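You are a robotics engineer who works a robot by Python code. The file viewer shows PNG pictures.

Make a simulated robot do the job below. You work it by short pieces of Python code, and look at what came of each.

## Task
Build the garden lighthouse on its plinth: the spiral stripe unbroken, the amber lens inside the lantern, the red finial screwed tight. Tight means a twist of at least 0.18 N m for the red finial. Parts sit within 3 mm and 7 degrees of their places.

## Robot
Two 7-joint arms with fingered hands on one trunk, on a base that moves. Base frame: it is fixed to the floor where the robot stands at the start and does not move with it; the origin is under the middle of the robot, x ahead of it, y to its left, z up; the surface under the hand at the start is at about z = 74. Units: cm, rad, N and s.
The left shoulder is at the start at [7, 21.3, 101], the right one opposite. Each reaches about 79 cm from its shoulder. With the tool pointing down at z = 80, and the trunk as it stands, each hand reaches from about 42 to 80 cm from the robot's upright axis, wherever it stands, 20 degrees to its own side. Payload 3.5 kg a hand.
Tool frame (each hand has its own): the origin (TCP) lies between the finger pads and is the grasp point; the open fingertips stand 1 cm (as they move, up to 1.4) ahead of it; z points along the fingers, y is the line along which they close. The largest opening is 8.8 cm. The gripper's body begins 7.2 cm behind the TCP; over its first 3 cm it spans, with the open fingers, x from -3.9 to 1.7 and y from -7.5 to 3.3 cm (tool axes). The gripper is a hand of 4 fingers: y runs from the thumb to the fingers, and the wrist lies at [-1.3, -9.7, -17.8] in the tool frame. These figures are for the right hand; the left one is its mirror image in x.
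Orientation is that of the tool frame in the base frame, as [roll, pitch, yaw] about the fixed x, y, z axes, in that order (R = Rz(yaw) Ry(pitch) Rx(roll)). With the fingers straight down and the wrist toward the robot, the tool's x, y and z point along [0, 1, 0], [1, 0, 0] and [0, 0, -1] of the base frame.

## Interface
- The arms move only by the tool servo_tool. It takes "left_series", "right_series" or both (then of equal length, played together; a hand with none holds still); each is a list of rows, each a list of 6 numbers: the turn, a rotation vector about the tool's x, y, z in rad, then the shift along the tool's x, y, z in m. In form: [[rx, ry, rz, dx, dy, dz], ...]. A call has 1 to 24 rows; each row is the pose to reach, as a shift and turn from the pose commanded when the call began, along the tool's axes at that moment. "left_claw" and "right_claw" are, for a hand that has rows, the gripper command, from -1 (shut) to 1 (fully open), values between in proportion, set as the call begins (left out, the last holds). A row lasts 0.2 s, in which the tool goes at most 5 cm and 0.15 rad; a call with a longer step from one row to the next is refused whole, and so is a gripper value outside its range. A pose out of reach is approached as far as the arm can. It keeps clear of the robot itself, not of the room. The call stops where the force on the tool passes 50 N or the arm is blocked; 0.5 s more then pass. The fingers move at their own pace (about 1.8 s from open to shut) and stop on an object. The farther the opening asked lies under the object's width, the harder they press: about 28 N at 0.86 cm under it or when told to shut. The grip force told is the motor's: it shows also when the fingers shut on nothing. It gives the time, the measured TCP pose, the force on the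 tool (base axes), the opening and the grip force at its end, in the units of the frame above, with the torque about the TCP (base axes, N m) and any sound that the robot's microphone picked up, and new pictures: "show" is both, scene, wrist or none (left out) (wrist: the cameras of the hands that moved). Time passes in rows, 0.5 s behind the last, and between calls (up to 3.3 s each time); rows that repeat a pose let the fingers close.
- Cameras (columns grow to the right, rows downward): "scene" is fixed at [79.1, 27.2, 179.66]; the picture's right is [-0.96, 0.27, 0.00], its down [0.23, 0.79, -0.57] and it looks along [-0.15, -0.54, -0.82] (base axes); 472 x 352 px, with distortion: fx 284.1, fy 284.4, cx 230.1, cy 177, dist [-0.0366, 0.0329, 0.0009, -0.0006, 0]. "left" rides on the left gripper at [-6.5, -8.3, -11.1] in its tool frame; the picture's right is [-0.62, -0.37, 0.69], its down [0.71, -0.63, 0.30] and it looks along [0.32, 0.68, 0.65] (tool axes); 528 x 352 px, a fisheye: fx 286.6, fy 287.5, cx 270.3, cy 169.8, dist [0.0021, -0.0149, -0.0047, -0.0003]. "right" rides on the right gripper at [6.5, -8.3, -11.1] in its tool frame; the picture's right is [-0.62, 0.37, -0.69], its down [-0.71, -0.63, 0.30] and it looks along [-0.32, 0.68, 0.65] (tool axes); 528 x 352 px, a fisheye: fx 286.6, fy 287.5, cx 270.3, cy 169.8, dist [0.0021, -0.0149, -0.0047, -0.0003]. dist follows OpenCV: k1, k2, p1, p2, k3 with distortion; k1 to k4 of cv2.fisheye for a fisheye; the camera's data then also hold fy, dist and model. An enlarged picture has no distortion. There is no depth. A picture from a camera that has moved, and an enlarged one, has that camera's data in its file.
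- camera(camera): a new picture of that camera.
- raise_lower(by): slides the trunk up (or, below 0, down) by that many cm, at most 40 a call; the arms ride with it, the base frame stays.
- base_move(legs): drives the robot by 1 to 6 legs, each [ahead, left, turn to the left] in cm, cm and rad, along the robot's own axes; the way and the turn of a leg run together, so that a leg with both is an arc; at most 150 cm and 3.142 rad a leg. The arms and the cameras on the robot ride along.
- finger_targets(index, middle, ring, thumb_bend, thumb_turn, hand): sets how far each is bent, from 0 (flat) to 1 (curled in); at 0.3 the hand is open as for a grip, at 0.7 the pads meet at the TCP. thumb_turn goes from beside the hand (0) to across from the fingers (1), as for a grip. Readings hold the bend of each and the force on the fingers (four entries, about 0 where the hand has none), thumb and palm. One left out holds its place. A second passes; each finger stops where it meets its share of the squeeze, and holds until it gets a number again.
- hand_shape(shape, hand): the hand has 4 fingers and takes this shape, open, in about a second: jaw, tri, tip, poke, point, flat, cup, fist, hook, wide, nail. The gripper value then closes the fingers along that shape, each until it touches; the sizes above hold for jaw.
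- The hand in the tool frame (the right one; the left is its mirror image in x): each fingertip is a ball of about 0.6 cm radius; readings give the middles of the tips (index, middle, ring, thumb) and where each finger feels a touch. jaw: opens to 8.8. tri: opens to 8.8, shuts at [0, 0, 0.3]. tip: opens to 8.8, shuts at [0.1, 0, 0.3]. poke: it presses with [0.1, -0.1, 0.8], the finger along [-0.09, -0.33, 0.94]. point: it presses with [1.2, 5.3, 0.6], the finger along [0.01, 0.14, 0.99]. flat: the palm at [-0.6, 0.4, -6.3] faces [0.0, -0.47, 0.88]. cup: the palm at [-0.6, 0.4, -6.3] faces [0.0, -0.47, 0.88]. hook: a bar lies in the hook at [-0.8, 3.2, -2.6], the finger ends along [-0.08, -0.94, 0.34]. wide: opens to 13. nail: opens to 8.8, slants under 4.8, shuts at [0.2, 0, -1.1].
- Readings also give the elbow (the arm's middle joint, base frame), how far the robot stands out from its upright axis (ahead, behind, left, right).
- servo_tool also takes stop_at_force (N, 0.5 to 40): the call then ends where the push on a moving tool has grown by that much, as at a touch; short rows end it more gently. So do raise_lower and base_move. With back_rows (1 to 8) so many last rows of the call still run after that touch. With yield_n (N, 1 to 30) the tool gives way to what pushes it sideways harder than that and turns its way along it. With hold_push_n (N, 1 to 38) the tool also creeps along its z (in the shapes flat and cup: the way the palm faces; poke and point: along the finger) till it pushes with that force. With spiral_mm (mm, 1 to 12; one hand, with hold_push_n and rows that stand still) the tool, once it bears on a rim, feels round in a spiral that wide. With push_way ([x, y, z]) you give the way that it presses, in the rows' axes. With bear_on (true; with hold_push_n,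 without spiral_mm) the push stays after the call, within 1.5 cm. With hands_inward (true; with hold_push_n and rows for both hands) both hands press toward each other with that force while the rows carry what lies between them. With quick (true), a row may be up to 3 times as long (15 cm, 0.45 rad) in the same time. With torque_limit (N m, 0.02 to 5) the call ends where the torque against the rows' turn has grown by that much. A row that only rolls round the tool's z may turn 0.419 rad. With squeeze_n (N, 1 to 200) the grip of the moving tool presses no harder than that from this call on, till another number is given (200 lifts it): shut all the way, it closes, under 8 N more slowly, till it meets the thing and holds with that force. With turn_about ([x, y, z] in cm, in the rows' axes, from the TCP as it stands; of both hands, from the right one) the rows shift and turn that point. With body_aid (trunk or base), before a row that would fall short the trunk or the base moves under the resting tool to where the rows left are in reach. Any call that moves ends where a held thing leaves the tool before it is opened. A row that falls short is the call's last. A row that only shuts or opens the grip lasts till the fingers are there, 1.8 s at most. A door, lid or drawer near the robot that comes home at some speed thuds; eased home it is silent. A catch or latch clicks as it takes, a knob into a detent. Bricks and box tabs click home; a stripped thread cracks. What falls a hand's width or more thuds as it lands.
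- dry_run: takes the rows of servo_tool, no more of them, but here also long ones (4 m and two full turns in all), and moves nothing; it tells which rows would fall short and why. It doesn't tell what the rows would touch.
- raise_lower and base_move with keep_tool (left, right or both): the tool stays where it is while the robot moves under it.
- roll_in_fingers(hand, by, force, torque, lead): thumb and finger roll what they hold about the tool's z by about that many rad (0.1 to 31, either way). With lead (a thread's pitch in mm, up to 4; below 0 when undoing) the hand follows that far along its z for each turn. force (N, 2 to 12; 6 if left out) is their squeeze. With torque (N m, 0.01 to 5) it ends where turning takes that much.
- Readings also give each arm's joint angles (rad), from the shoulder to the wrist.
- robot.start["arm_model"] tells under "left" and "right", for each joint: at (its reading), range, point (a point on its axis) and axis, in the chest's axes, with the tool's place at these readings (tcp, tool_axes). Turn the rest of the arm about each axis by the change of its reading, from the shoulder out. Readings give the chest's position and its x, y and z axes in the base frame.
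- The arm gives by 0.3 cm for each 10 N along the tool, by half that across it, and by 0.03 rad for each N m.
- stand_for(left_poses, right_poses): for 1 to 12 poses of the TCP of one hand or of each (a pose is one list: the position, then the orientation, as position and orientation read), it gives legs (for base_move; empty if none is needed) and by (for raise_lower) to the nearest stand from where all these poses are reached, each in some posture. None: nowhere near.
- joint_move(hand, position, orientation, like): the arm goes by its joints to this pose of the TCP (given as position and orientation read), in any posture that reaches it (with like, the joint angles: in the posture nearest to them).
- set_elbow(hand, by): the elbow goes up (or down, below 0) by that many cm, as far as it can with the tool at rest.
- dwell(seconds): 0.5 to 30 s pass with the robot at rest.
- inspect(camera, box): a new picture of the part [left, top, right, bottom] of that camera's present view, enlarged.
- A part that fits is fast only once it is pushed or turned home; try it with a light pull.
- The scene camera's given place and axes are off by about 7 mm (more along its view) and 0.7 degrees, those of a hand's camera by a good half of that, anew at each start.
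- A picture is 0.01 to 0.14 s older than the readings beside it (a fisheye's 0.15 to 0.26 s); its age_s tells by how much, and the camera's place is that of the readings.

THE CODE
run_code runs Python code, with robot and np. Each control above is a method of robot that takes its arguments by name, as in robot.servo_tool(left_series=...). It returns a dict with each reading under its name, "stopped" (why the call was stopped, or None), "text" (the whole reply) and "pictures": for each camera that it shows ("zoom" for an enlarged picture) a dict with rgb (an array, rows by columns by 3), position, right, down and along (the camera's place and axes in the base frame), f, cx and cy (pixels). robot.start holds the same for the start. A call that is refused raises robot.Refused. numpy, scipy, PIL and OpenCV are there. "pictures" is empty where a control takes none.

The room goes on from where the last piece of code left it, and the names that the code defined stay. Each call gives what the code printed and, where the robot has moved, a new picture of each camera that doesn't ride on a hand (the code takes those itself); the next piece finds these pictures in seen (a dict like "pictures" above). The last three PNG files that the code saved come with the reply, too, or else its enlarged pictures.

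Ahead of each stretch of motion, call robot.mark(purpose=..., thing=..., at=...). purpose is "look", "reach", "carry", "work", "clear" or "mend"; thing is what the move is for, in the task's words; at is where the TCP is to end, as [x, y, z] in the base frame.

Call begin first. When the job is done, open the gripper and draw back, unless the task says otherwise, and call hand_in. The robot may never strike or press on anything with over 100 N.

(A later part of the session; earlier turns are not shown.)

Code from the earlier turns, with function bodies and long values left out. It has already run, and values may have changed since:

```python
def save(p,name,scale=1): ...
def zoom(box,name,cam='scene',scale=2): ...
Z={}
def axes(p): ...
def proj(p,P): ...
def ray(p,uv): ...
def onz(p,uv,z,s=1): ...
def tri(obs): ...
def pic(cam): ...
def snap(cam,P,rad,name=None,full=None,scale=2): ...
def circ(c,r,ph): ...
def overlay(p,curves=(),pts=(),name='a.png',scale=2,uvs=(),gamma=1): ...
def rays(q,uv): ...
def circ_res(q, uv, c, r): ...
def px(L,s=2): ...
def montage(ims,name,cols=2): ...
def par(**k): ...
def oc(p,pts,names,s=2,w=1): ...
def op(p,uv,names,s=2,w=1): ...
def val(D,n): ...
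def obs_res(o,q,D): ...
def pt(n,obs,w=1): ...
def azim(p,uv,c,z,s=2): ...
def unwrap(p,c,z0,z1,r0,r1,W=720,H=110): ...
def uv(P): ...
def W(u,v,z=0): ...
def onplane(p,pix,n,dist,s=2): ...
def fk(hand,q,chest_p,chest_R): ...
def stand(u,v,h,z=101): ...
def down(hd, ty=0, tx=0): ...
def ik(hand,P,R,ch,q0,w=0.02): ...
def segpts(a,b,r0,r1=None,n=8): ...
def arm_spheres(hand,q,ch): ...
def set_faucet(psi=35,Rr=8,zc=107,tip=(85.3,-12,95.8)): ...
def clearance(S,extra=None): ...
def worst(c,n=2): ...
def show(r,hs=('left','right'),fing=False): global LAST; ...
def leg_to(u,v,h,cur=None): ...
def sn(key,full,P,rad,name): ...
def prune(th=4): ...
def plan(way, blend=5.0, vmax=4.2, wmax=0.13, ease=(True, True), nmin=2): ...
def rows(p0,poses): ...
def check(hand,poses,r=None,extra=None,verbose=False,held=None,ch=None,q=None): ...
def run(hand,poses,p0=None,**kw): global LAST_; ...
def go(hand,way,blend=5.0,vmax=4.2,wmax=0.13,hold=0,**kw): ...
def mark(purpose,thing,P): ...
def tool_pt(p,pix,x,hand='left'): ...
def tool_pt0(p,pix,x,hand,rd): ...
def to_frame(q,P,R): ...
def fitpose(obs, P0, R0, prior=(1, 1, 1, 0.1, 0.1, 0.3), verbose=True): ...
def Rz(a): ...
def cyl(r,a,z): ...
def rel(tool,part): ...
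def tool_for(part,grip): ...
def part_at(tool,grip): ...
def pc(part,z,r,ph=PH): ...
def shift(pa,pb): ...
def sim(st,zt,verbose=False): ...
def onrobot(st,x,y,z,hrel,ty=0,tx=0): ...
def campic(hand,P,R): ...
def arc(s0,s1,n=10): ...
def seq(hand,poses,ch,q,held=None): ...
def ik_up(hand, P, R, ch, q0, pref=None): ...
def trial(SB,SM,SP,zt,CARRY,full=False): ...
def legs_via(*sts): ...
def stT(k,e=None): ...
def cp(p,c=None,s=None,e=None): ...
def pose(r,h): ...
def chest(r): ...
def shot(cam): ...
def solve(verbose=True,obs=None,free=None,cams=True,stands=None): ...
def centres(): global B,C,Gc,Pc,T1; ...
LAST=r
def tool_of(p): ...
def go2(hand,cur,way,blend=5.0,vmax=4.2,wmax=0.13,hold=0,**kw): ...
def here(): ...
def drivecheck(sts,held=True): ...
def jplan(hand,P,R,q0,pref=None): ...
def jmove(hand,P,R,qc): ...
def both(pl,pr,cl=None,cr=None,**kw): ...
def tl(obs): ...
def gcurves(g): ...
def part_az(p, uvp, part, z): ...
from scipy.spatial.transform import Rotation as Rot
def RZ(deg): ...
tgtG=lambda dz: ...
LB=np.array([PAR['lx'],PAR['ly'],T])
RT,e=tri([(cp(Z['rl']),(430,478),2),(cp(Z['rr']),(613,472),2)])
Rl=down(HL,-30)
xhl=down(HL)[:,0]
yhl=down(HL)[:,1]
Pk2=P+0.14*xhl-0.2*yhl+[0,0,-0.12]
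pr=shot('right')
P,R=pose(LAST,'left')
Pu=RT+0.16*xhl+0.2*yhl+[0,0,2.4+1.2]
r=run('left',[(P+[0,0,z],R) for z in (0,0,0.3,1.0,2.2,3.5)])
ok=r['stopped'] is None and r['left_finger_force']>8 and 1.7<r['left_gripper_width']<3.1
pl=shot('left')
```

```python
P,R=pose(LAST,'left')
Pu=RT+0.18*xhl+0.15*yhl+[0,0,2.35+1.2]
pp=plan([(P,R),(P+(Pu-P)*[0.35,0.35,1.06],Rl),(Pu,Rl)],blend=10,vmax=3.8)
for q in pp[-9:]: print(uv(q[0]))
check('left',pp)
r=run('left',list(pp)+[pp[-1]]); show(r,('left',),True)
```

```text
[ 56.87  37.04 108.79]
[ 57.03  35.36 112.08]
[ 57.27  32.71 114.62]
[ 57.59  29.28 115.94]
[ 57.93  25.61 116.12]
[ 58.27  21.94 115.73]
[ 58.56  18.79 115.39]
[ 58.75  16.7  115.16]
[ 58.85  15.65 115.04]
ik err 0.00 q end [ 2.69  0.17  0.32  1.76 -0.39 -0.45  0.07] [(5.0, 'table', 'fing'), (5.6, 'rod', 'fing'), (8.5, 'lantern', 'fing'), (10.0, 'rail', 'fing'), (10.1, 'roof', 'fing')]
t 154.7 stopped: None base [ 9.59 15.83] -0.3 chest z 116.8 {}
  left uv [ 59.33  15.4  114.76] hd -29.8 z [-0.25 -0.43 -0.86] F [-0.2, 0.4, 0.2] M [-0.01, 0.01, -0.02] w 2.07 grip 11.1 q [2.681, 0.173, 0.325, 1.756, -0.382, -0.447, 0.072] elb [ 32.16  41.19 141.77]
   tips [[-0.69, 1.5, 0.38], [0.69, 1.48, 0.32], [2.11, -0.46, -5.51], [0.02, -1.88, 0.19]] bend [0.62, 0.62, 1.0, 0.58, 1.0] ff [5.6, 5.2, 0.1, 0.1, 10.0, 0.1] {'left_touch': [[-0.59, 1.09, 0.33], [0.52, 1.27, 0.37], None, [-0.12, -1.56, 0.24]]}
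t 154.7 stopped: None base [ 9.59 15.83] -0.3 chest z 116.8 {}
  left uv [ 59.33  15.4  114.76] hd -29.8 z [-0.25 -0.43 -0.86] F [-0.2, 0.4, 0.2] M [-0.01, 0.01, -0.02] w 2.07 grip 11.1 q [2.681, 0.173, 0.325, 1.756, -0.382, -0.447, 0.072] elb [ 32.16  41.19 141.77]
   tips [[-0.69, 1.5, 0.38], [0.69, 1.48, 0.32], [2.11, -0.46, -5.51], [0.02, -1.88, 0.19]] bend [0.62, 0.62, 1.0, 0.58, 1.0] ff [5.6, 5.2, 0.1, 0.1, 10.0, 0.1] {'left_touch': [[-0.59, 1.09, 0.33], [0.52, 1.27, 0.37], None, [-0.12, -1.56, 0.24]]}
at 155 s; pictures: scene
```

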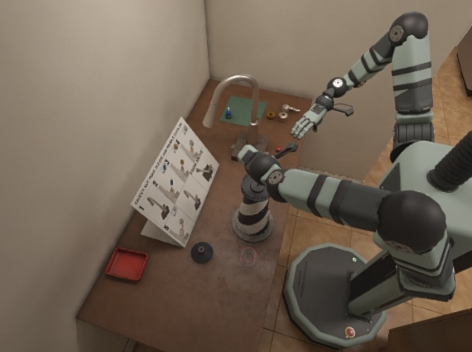

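```python
pl=shot('left'); pr=shot('right')
sn('a',pl,RT+[0,0,1],4.5,'l.png'); sn('b',pr,RT+[0,0,1.5],3,'r.png')
ps=shot('scene'); sn('s',ps,RT+[0,0,1.5],5,'s.png')
```

```text
at 155 s; pictures: l.png, r.png, s.png
```

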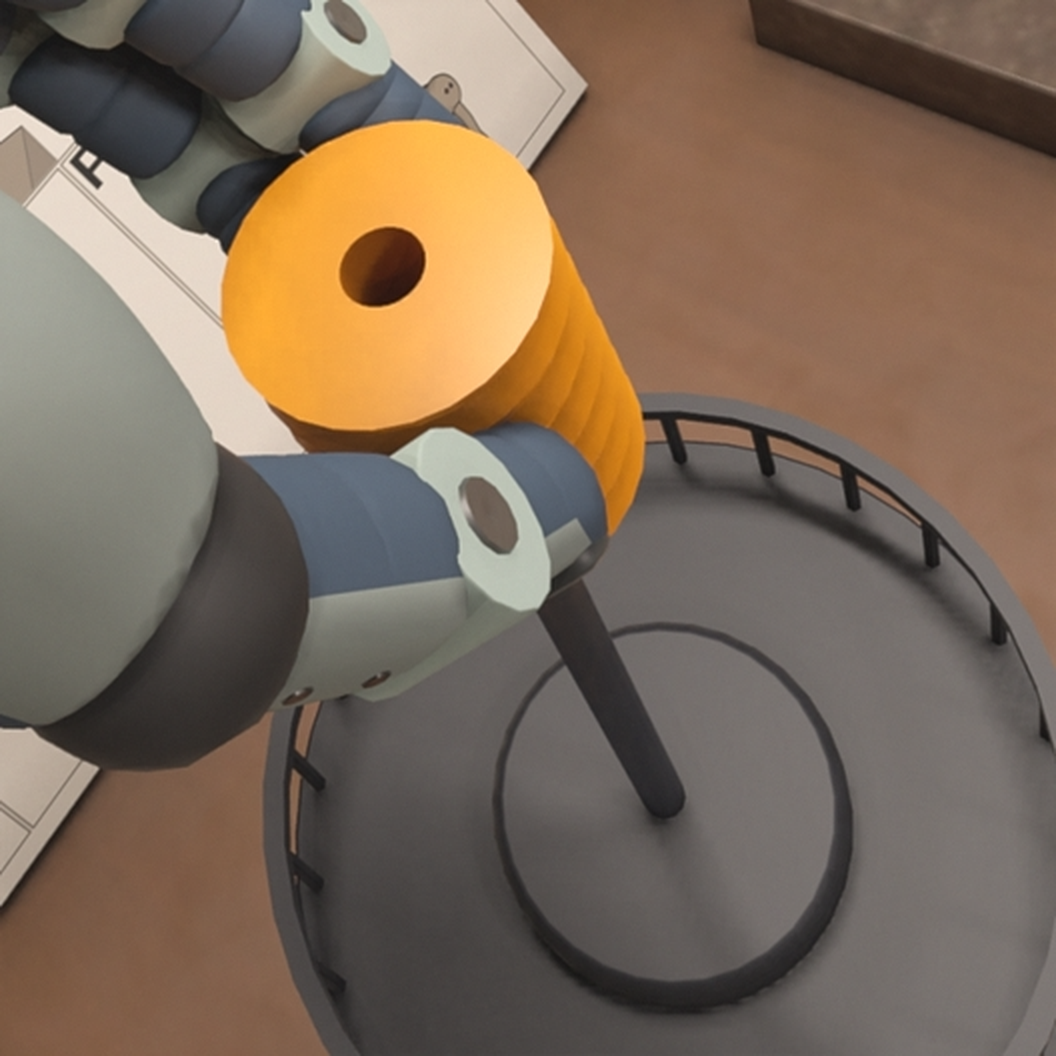

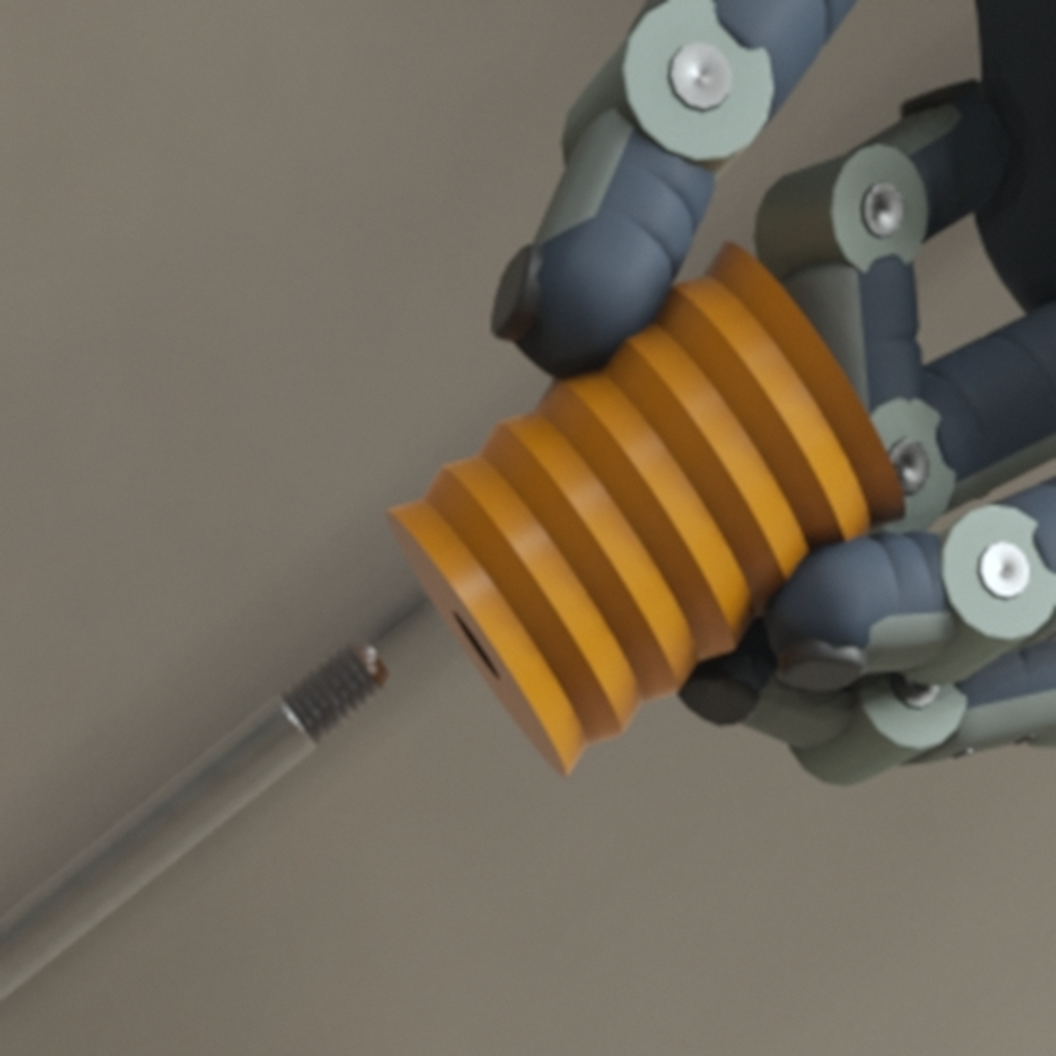

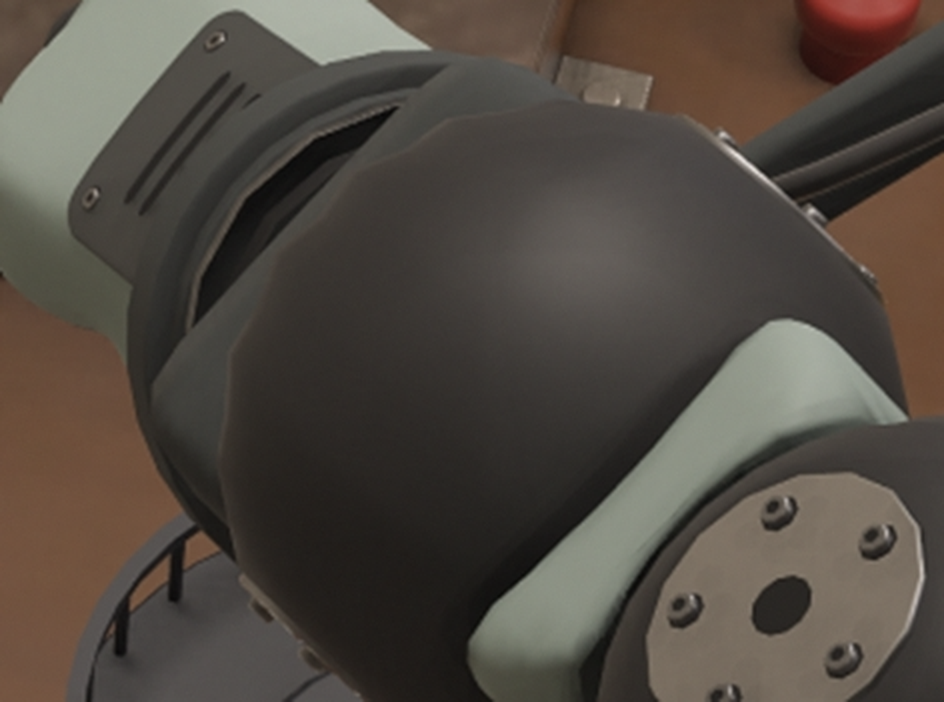

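```python
P,R=pose(LAST,'left')
print(uv(tool_of(pl)[0]) if tool_of(pl) is not None else None)
lo=[('p',Z['a'],(383,266),(0,0,3.54)),
('c',Z['a'],[(222,305),(240,220),(300,155),(400,121),(490,135),(545,200),(545,290),(500,368),(430,418),(330,428),(260,395)],(3.54,1.45)),
('c',Z['a'],[(642,420),(640,470),(620,518)],(0.1,1.45)),
('p',Z['b'],(477,644),(0,0,0)),('p',Z['b'],(817,379),(0,0,3.54))]
l1=fitpose(lo,P-[0,0,2.35],np.eye(3),prior=(1,1,1,0.1,0.1,0.003))
ro=[('p',Z['a'],(664,800),(0,0,-9.25)),('p',Z['b'],(381,659),(0,0,0)),
    ('c',Z['a'],[(503,790),(520,715),(660,628),(760,660),(820,730),(836,800),(815,890),(760,955),(670,982),(580,950),(520,875)],(-9.25,2.2))]
r1=fitpose(ro,RT,np.eye(3),prior=(1,1,1,0.01,0.01,0.003))
def lateral(p,uvp,X):
    # signed distance of X's vertical line from the ray through uvp (horizontal, perpendicular to the ray)
    c=cp(p); q=onz(c,uvp,X[2]-0.0,2); return q
def rayof(p,uvp):
    c=cp(p); d=np.array(c['along'])+np.array(c['right'])*(uvp[0]/2-c['cx'])/c['f']+np.array(c['down'])*(uvp[1]/2-c['cy'])/c.get('fy',c['f'])
    return np.array(c['position']),d/np.linalg.norm(d)
def vplane(p,uvp):
    o,d=rayof(p,uvp); n=np.cross(d,[0,0,1]); n/=np.linalg.norm(n); return n,n@o
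def vline(obs):
    A=[];b=[]
    for p,u_ in obs:
        n,k=vplane(p,u_); A.append(n[:2]); b.append(k)
    x=np.linalg.lstsq(np.array(A),np.array(b),rcond=None)[0]; return x,np.array(A)@x-np.array(b)
print('rod',vline([(Z['a'],(560,595)),(Z['b'],(381,659))]), vline([(Z['a'],(664,800)),(Z['b'],(0,958))]),RT)
print('lens top',vline([(Z['a'],(383,266)),(Z['b'],(817,379))]))
print('lens fit bottom',l1[0],'top',l1[0]+3.54*l1[1][:,2])
overlay(Z['a'],[pc(l1,3.54,1.45),pc(l1,0.1,1.45),pc(r1,0,0.31),pc(r1,-3,0.31),pc(r1,-9.25,0.31)],name='l.png',scale=2)
```

```text
[ 59.15  15.41 114.71]
fit [ 58.92  15.26 112.22] axis [0.04 0.04 1.  ] az 32.5 sd [0.02 0.04 0.03 0.01 0.01 0.  ] rms [0.2, 0.5, 1.0, 0.7, 1.6]
fit [ 58.61  15.61 111.52] axis [ 0.01 -0.01  1.  ] az 32.6 sd [0.09 0.06 0.06 0.01 0.01 0.  ] rms [0.9, 1.5, 2.1]
rod (array([ 57.86, -18.43]), array([ 0., -0.])) (array([ 57.88, -18.37]), array([ 0., -0.])) [ 57.8  -18.42 111.49]
lens top (array([ 58.11, -18.84]), array([ 0., -0.]))
lens fit bottom [ 57.87 -18.83 112.22] top [ 58.07 -18.77 115.75]
at 155 s; pictures: l.png
```

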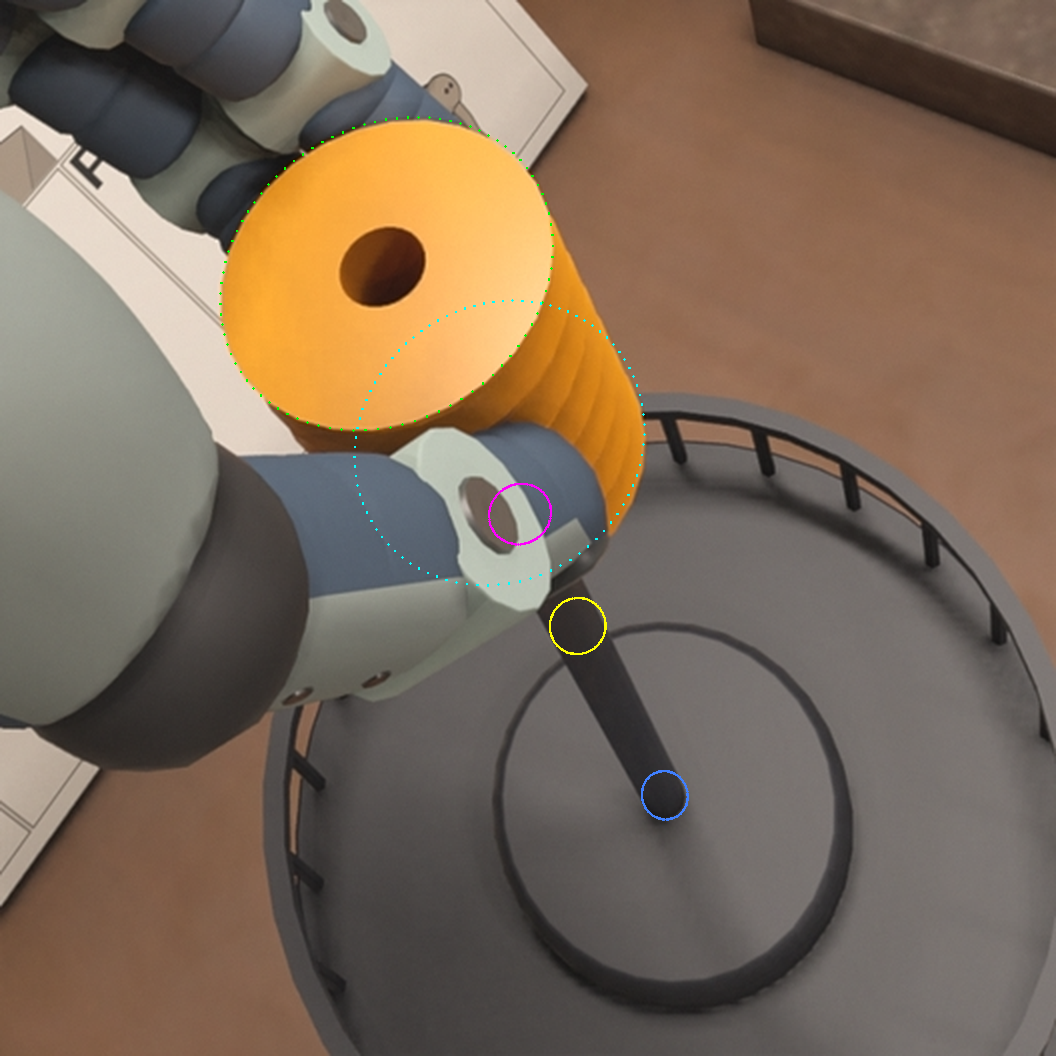

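```python
def level(part):
    # same origin, axis turned to vertical by the shortest way
    z=part[1][:,2]; ax=np.cross(z,[0,0,1]); s=np.linalg.norm(ax)
    return (Rot.from_rotvec(ax/s*np.arcsin(s)).as_matrix() if s>1e-9 else np.eye(3))@part[1]
tool=tool_of(pl); gripL=rel(tool,l1); RLv=level(l1)
RX=np.array([57.84,-18.43,111.5])
a=tool_for((RX+[0,0,0.35],RLv),gripL)
pp=plan([tool,a],vmax=0.35,wmax=0.03)
print(len(pp))
r=run('left',list(pp)+[pp[-1]],p0=tool); show(r,('left',),True)
```

```text
5
t 155.9 stopped: None base [ 9.59 15.83] -0.3 chest z 116.8 {}
  left uv [ 58.81  15.68 114.49] hd -30.0 z [-0.22 -0.4  -0.89] F [-0.5, 0.0, -1.1] M [-0.04, -0.03, 0.01] w 2.07 grip 10.5 q [2.719, 0.148, 0.312, 1.792, -0.363, -0.421, 0.047] elb [ 31.04  40.53 142.57]
   tips [[-0.69, 1.5, 0.38], [0.69, 1.48, 0.32], [2.11, -0.46, -5.51], [0.02, -1.88, 0.19]] bend [0.62, 0.62, 1.0, 0.58, 1.0] ff [5.7, 5.2, 0.0, 0.1, 10.0, 0.0] {'left_touch': [[-0.59, 1.11, 0.33], [0.51, 1.18, 0.44], None, [-0.16, -1.5, 0.29]]}
t 155.9 stopped: None base [ 9.59 15.83] -0.3 chest z 116.8 {}
  left uv [ 58.81  15.68 114.49] hd -30.0 z [-0.22 -0.4  -0.89] F [-0.5, 0.0, -1.1] M [-0.04, -0.03, 0.01] w 2.07 grip 10.5 q [2.719, 0.148, 0.312, 1.792, -0.363, -0.421, 0.047] elb [ 31.04  40.53 142.57]
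   tips [[-0.69, 1.5, 0.38], [0.69, 1.48, 0.32], [2.11, -0.46, -5.51], [0.02, -1.88, 0.19]] bend [0.62, 0.62, 1.0, 0.58, 1.0] ff [5.7, 5.2, 0.0, 0.1, 10.0, 0.0] {'left_touch': [[-0.59, 1.11, 0.33], [0.51, 1.18, 0.44], None, [-0.16, -1.5, 0.29]]}
at 156 s; pictures: scene
```

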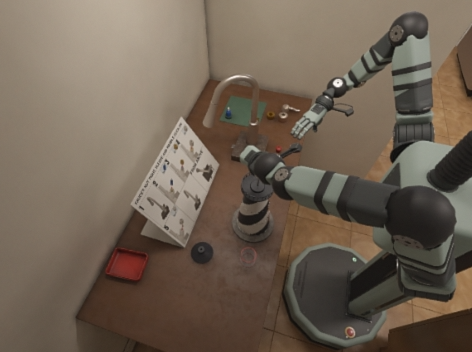

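```python
pl=shot('left'); pr=shot('right')
sn('a',pl,RT+[0,0,1],4.5,'l.png'); sn('b',pr,RT+[0,0,1.5],3,'r.png')
tool=tool_of(pl); lp=part_at(tool,gripL); print(lp[0],lp[1][:,2])
overlay(Z['a'],[pc(lp,3.54,1.45),pc(lp,0.1,1.45),pc(r1,0,0.31),pc(r1,-3,0.31),pc(r1,-9.25,0.31)],name='l.png',scale=2)
```

```text
[ 57.68 -18.41 111.97] [ 0. -0.  1.]
at 156 s; pictures: r.png, l.png
```

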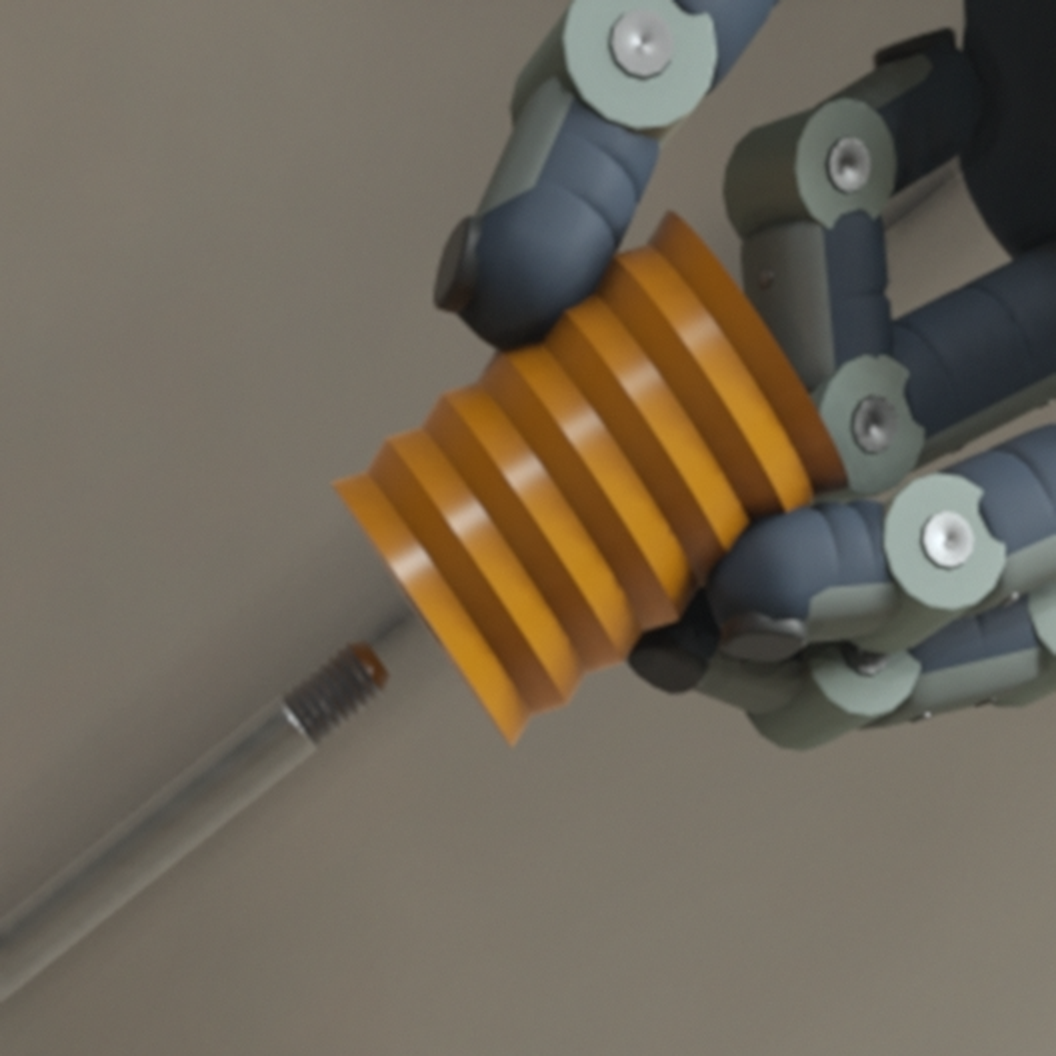

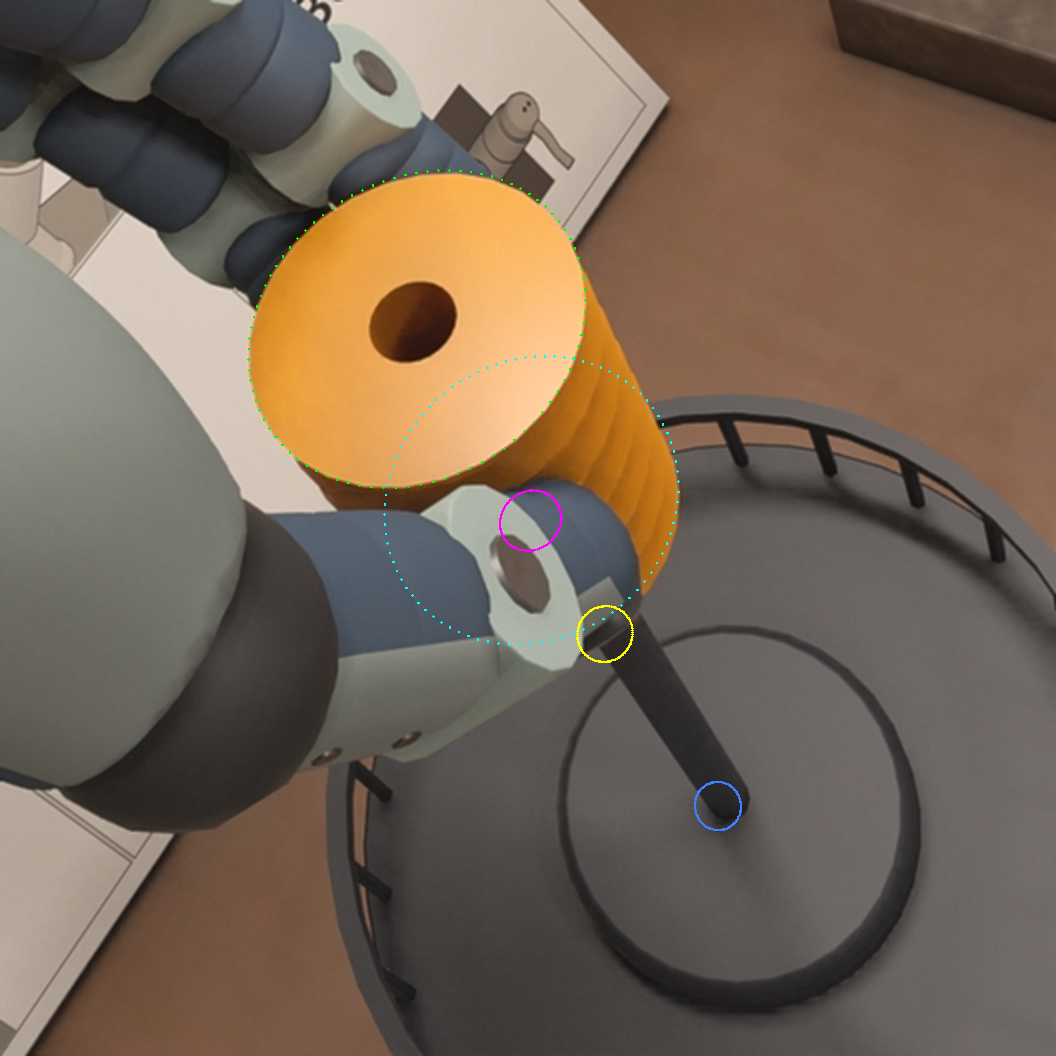

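```python
xr,_=vline([(Z['a'],(620,635)),(Z['b'],(381,659))]); xr2,_=vline([(Z['a'],(728,800)),(Z['b'],(0,958))])
xt,_=vline([(Z['a'],(413,322)),(Z['b'],(760,347))])
q=np.array(proj(cp(Z['a']),lp[0])).ravel()*2
xb,_=vline([(Z['a'],q),(Z['b'],(423,614))])
print('rod',xr,xr2,'lens top',xt,'bottom',xb)
dxy=np.append(xr-xb,0); print(dxy)
```

```text
rod [ 57.74 -18.49] [ 57.71 -18.45] lens top [ 57.72 -18.44] bottom [ 57.69 -18.42]
[ 0.05 -0.07  0.  ]
at 156 s; pictures: none, as the robot has not moved
```

```python
P,R=tool
dz_total=lp[0][2]-(102.25-0.35)
zs=[0.1,0.3,0.55,0.85,1.2]+list(np.linspace(1.7,dz_total,18))
pp=[(P+dxy*min(1,(i+1)/2)-[0,0,z],R) for i,z in enumerate(zs)]
mark('carry','amber lens',pp[-1][0]+[0,0,0.35])
r=run('left',pp+[pp[-1]],p0=tool,stop_at_force=4); show(r,('left',),True)
print(part_at(pose(LAST,'left'),gripL)[0])
pl=shot('left'); pr=shot('right')
sn('a',pl,RX-[0,0,6],5,'l.png'); sn('b',pr,RX-[0,0,5],6,'r.png')
```

```text
t 157.9 stopped: stopped in row 8 (left hand): the force on the tool changed by as much as was asked; the commanded pose now lies on the row's line, as far along as the tool got base [ 9.59 15.83] -0.3 chest z 116.79 {}
  left uv [ 58.78  15.58 113.02] hd -30.0 z [-0.22 -0.4  -0.89] F [0.5, 0.8, 0.1] M [0.0, -0.02, 0.02] w 2.08 grip 11.4 q [2.693, 0.141, 0.307, 1.812, -0.363, -0.38, 0.026] elb [ 31.95  40.37 142.09]
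   tips [[-0.69, 1.5, 0.38], [0.69, 1.48, 0.32], [2.11, -0.46, -5.51], [0.02, -1.88, 0.19]] bend [0.62, 0.62, 1.0, 0.58, 1.0] ff [5.8, 5.3, 0.1, 0.1, 10.2, 0.0] {'left_touch': [[-0.59, 1.06, 0.29], [0.5, 1.17, 0.52], None, [-0.12, -1.49, 0.31]]}
t 157.9 stopped: stopped in row 8 (left hand): the force on the tool changed by as much as was asked; the commanded pose now lies on the row's line, as far along as the tool got base [ 9.59 15.83] -0.3 chest z 116.79 {}
  left uv [ 58.78  15.58 113.02] hd -30.0 z [-0.22 -0.4  -0.89] F [0.5, 0.8, 0.1] M [0.0, -0.02, 0.02] w 2.08 grip 11.4 q [2.693, 0.141, 0.307, 1.812, -0.363, -0.38, 0.026] elb [ 31.95  40.37 142.09]
   tips [[-0.69, 1.5, 0.38], [0.69, 1.48, 0.32], [2.11, -0.46, -5.51], [0.02, -1.88, 0.19]] bend [0.62, 0.62, 1.0, 0.58, 1.0] ff [5.8, 5.3, 0.1, 0.1, 10.2, 0.0] {'left_touch': [[-0.59, 1.06, 0.29], [0.5, 1.17, 0.52], None, [-0.12, -1.49, 0.31]]}
[ 57.79 -18.45 110.52]
at 158 s; pictures: scene, l.png, r.png
```

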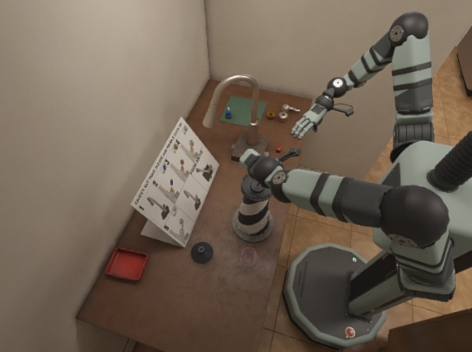

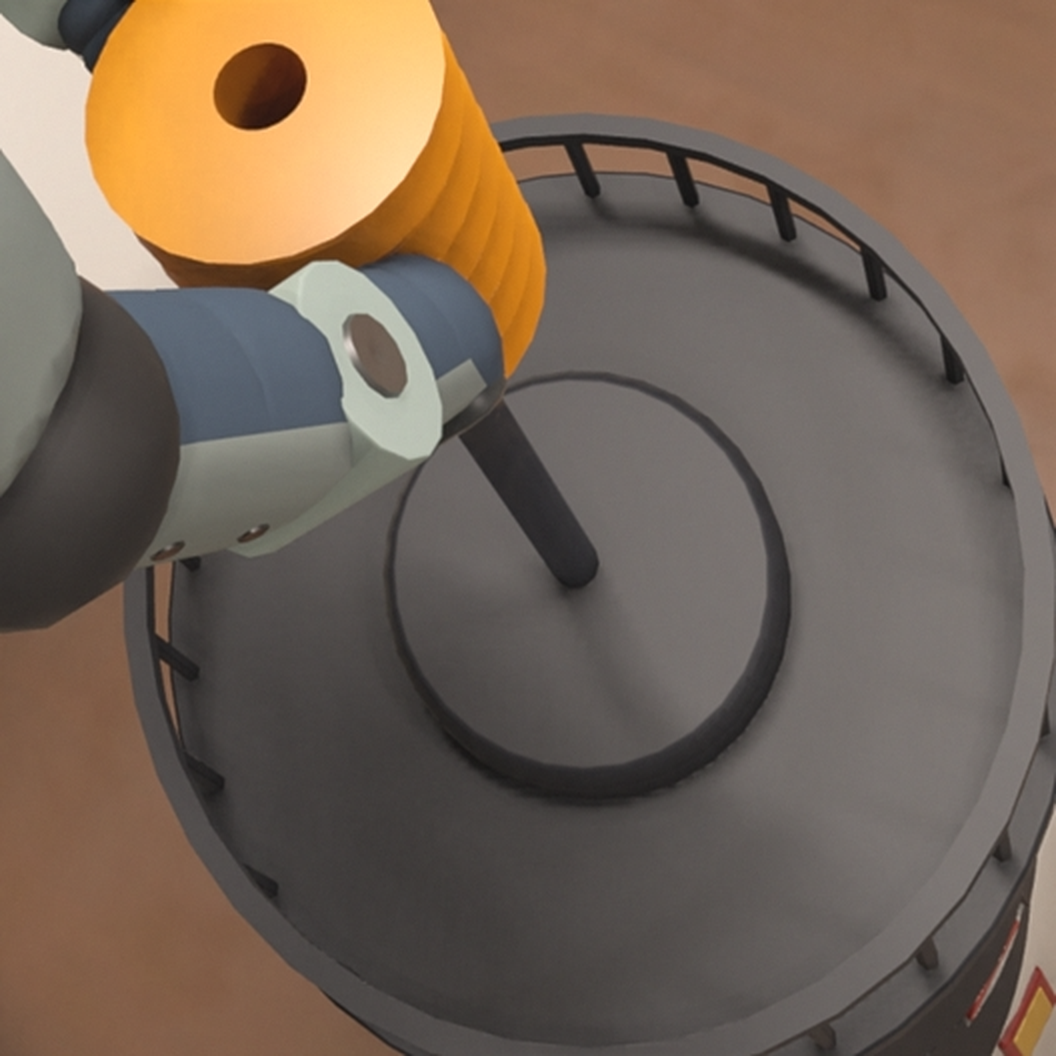

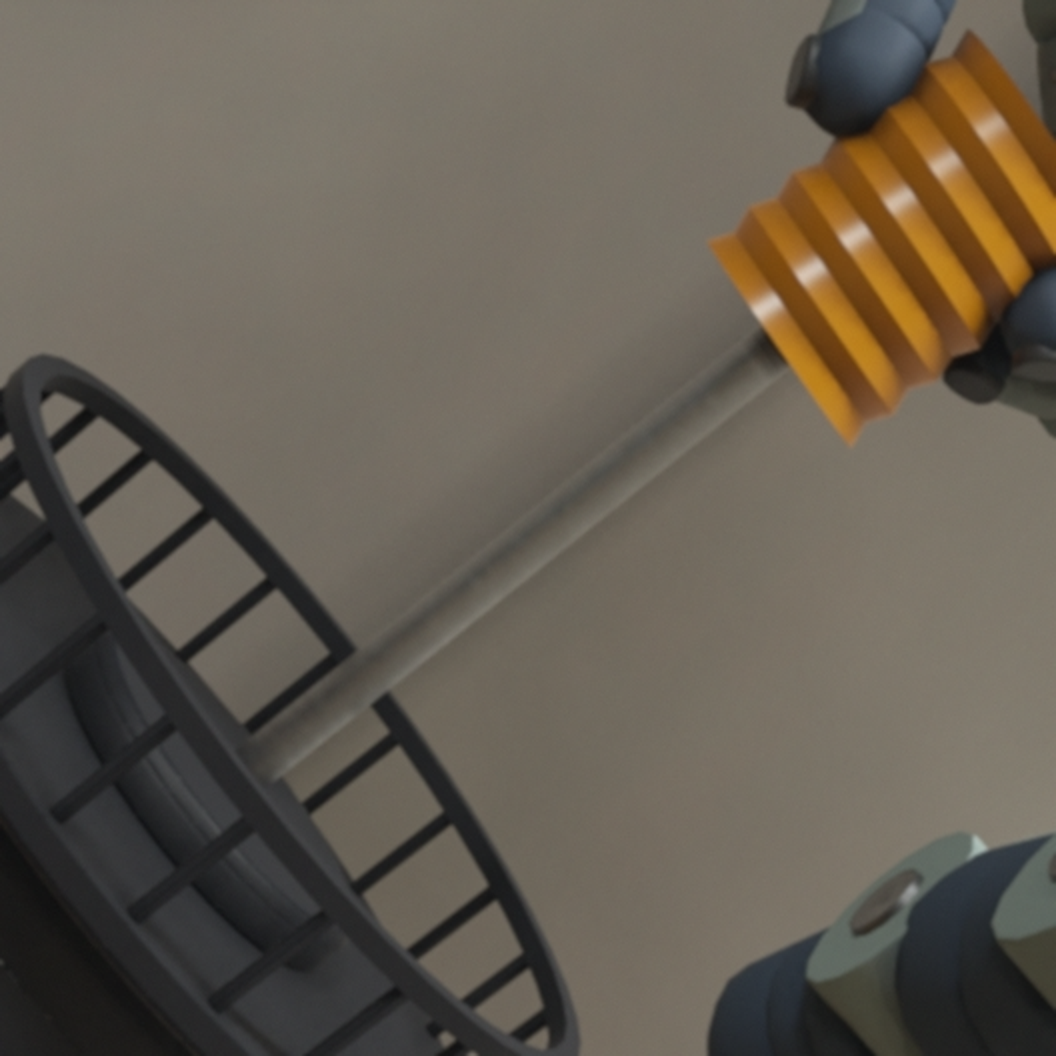

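```python
pl=shot('left'); pr=shot('right')
tool=tool_of(pl); lp=part_at(tool,gripL); print(lp[0],lp[1][:,2])
sn('a',pl,RX-[0,0,1],4,'l.png'); sn('b',pr,RX+[0,0,0],2,'r.png')
overlay(Z['a'],[pc(lp,3.54,1.45),pc(lp,0.1,1.45),pc(lp,3.54,0.38),pc(lp,-3,0.31),pc(lp,-6,0.31),pc(lp,-8.25,0.31)],name='l.png',scale=2)
r=robot.camera(camera='left'); print(r['text'][:300])
```

```text
[ 57.62 -18.38 110.44] [ 0. -0.  1.]
taken
at 158 s; pictures: r.png, l.png
```

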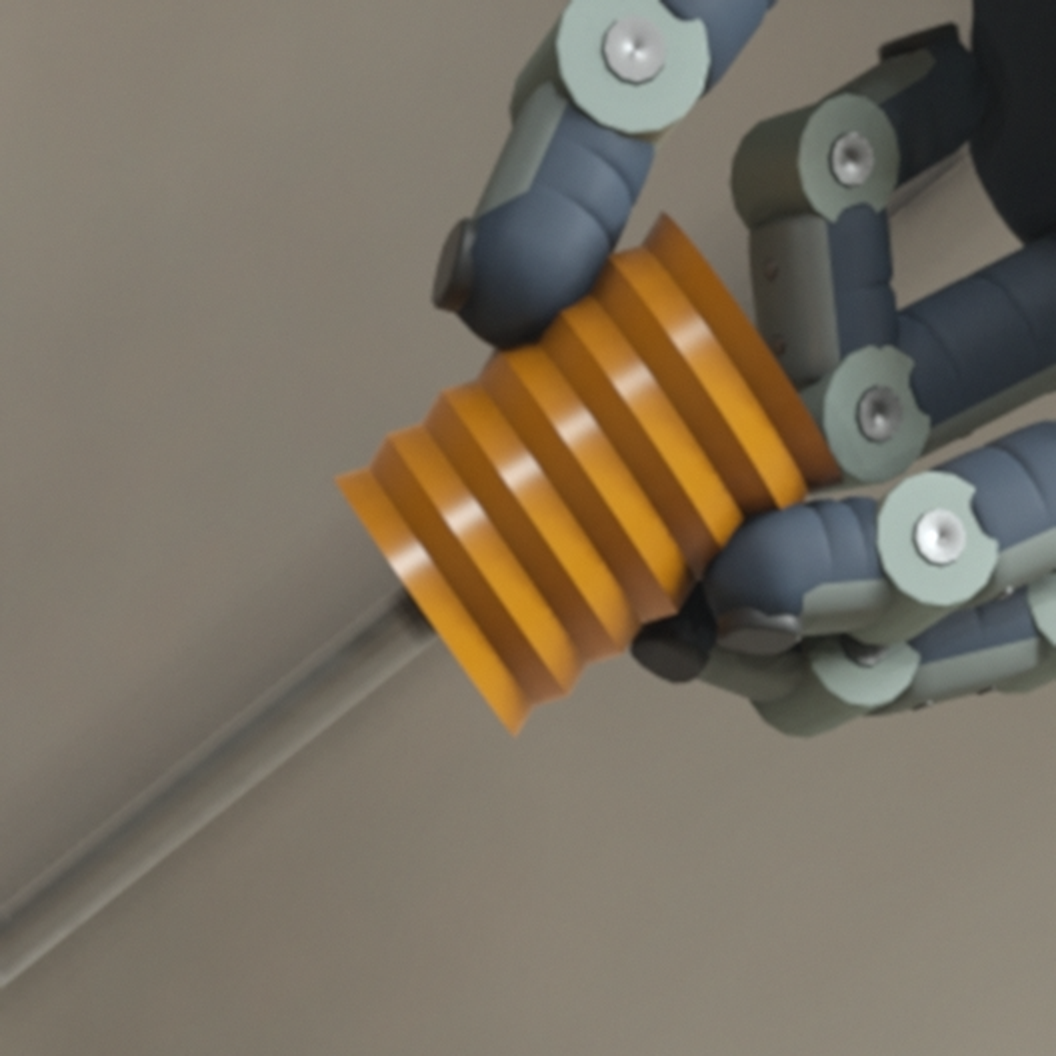

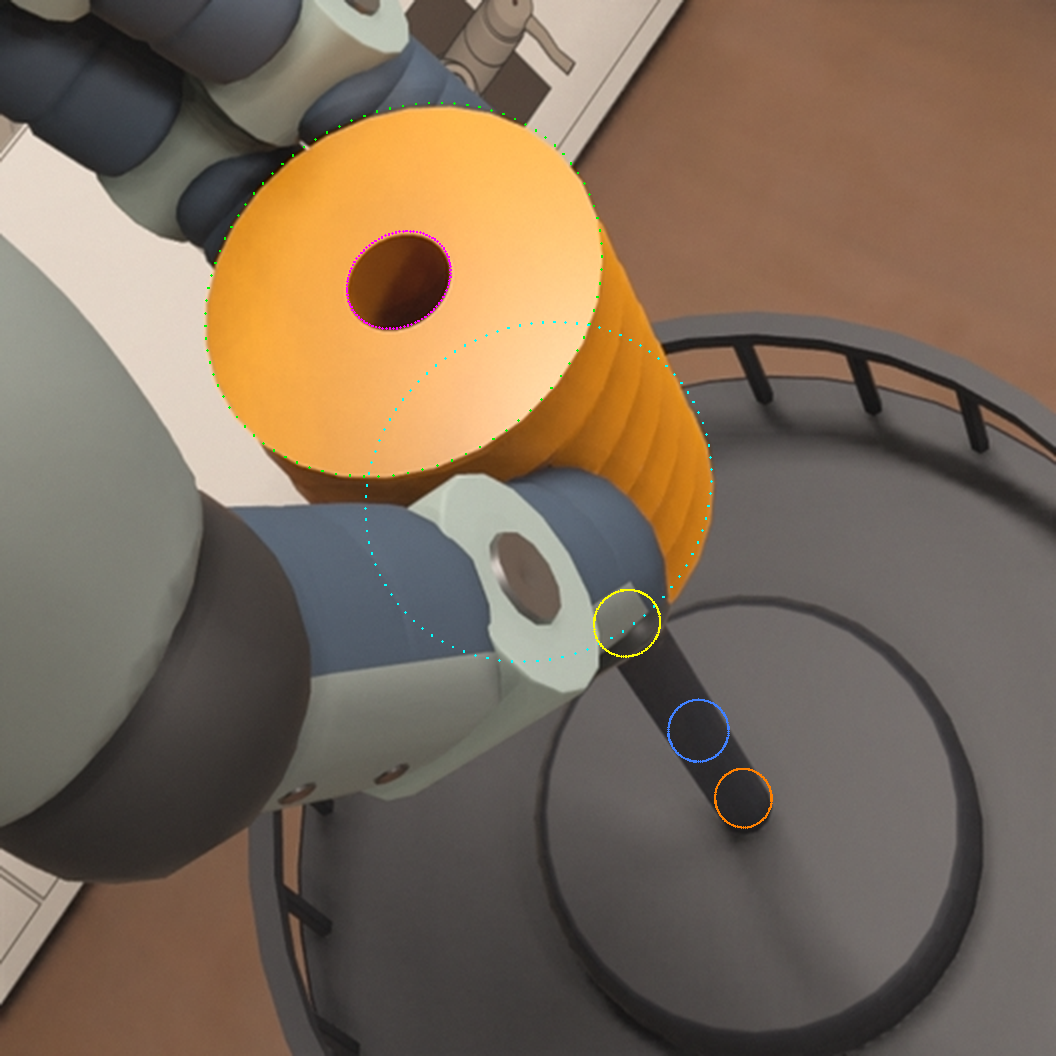

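```python
P,R=tool
dz_total=lp[0][2]-(102.25-0.35)
zs=[0.12,0.28,0.48,0.72,1.0,1.35]+list(np.linspace(1.75,dz_total,16))
pp=[(P-[0,0,z],R) for z in zs]
r=run('left',pp+[pp[-1]]*2,p0=tool,stop_at_force=6); show(r,('left',),True)
print(part_at(pose(LAST,'left'),gripL)[0])
pl=shot('left'); pr=shot('right')
sn('a',pl,RX-[0,0,6],5,'l.png'); sn('b',pr,RX-[0,0,5],6,'r.png')
```

```text
t 162.9 stopped: None base [ 9.59 15.83] -0.3 chest z 116.76 {}
  left uv [ 58.97  15.92 104.55] hd -30.0 z [-0.22 -0.4  -0.89] F [-1.2, 1.0, 3.1] M [-0.03, -0.02, 0.0] w 2.08 grip 11.0 q [2.525, 0.113, 0.269, 1.88, -0.379, -0.169, -0.103] elb [ 36.17  39.52 139.31]
   tips [[-0.69, 1.5, 0.38], [0.69, 1.48, 0.32], [2.11, -0.46, -5.51], [0.02, -1.88, 0.19]] bend [0.62, 0.62, 1.0, 0.58, 1.0] ff [5.7, 5.1, 0.0, 0.0, 10.9, 0.1] {'left_touch': [[-0.58, 1.13, 0.3], [0.48, 1.18, 0.48], None, [-0.06, -1.51, 0.28]]}
t 162.9 stopped: None base [ 9.59 15.83] -0.3 chest z 116.76 {}
  left uv [ 58.97  15.92 104.55] hd -30.0 z [-0.22 -0.4  -0.89] F [-1.2, 1.0, 3.1] M [-0.03, -0.02, 0.0] w 2.08 grip 11.0 q [2.525, 0.113, 0.269, 1.88, -0.379, -0.169, -0.103] elb [ 36.17  39.52 139.31]
   tips [[-0.69, 1.5, 0.38], [0.69, 1.48, 0.32], [2.11, -0.46, -5.51], [0.02, -1.88, 0.19]] bend [0.62, 0.62, 1.0, 0.58, 1.0] ff [5.7, 5.1, 0.0, 0.0, 10.9, 0.1] {'left_touch': [[-0.58, 1.13, 0.3], [0.48, 1.18, 0.48], None, [-0.06, -1.51, 0.28]]}
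[ 58.15 -18.27 102.05]
at 163 s; pictures: scene, l.png, r.png
```

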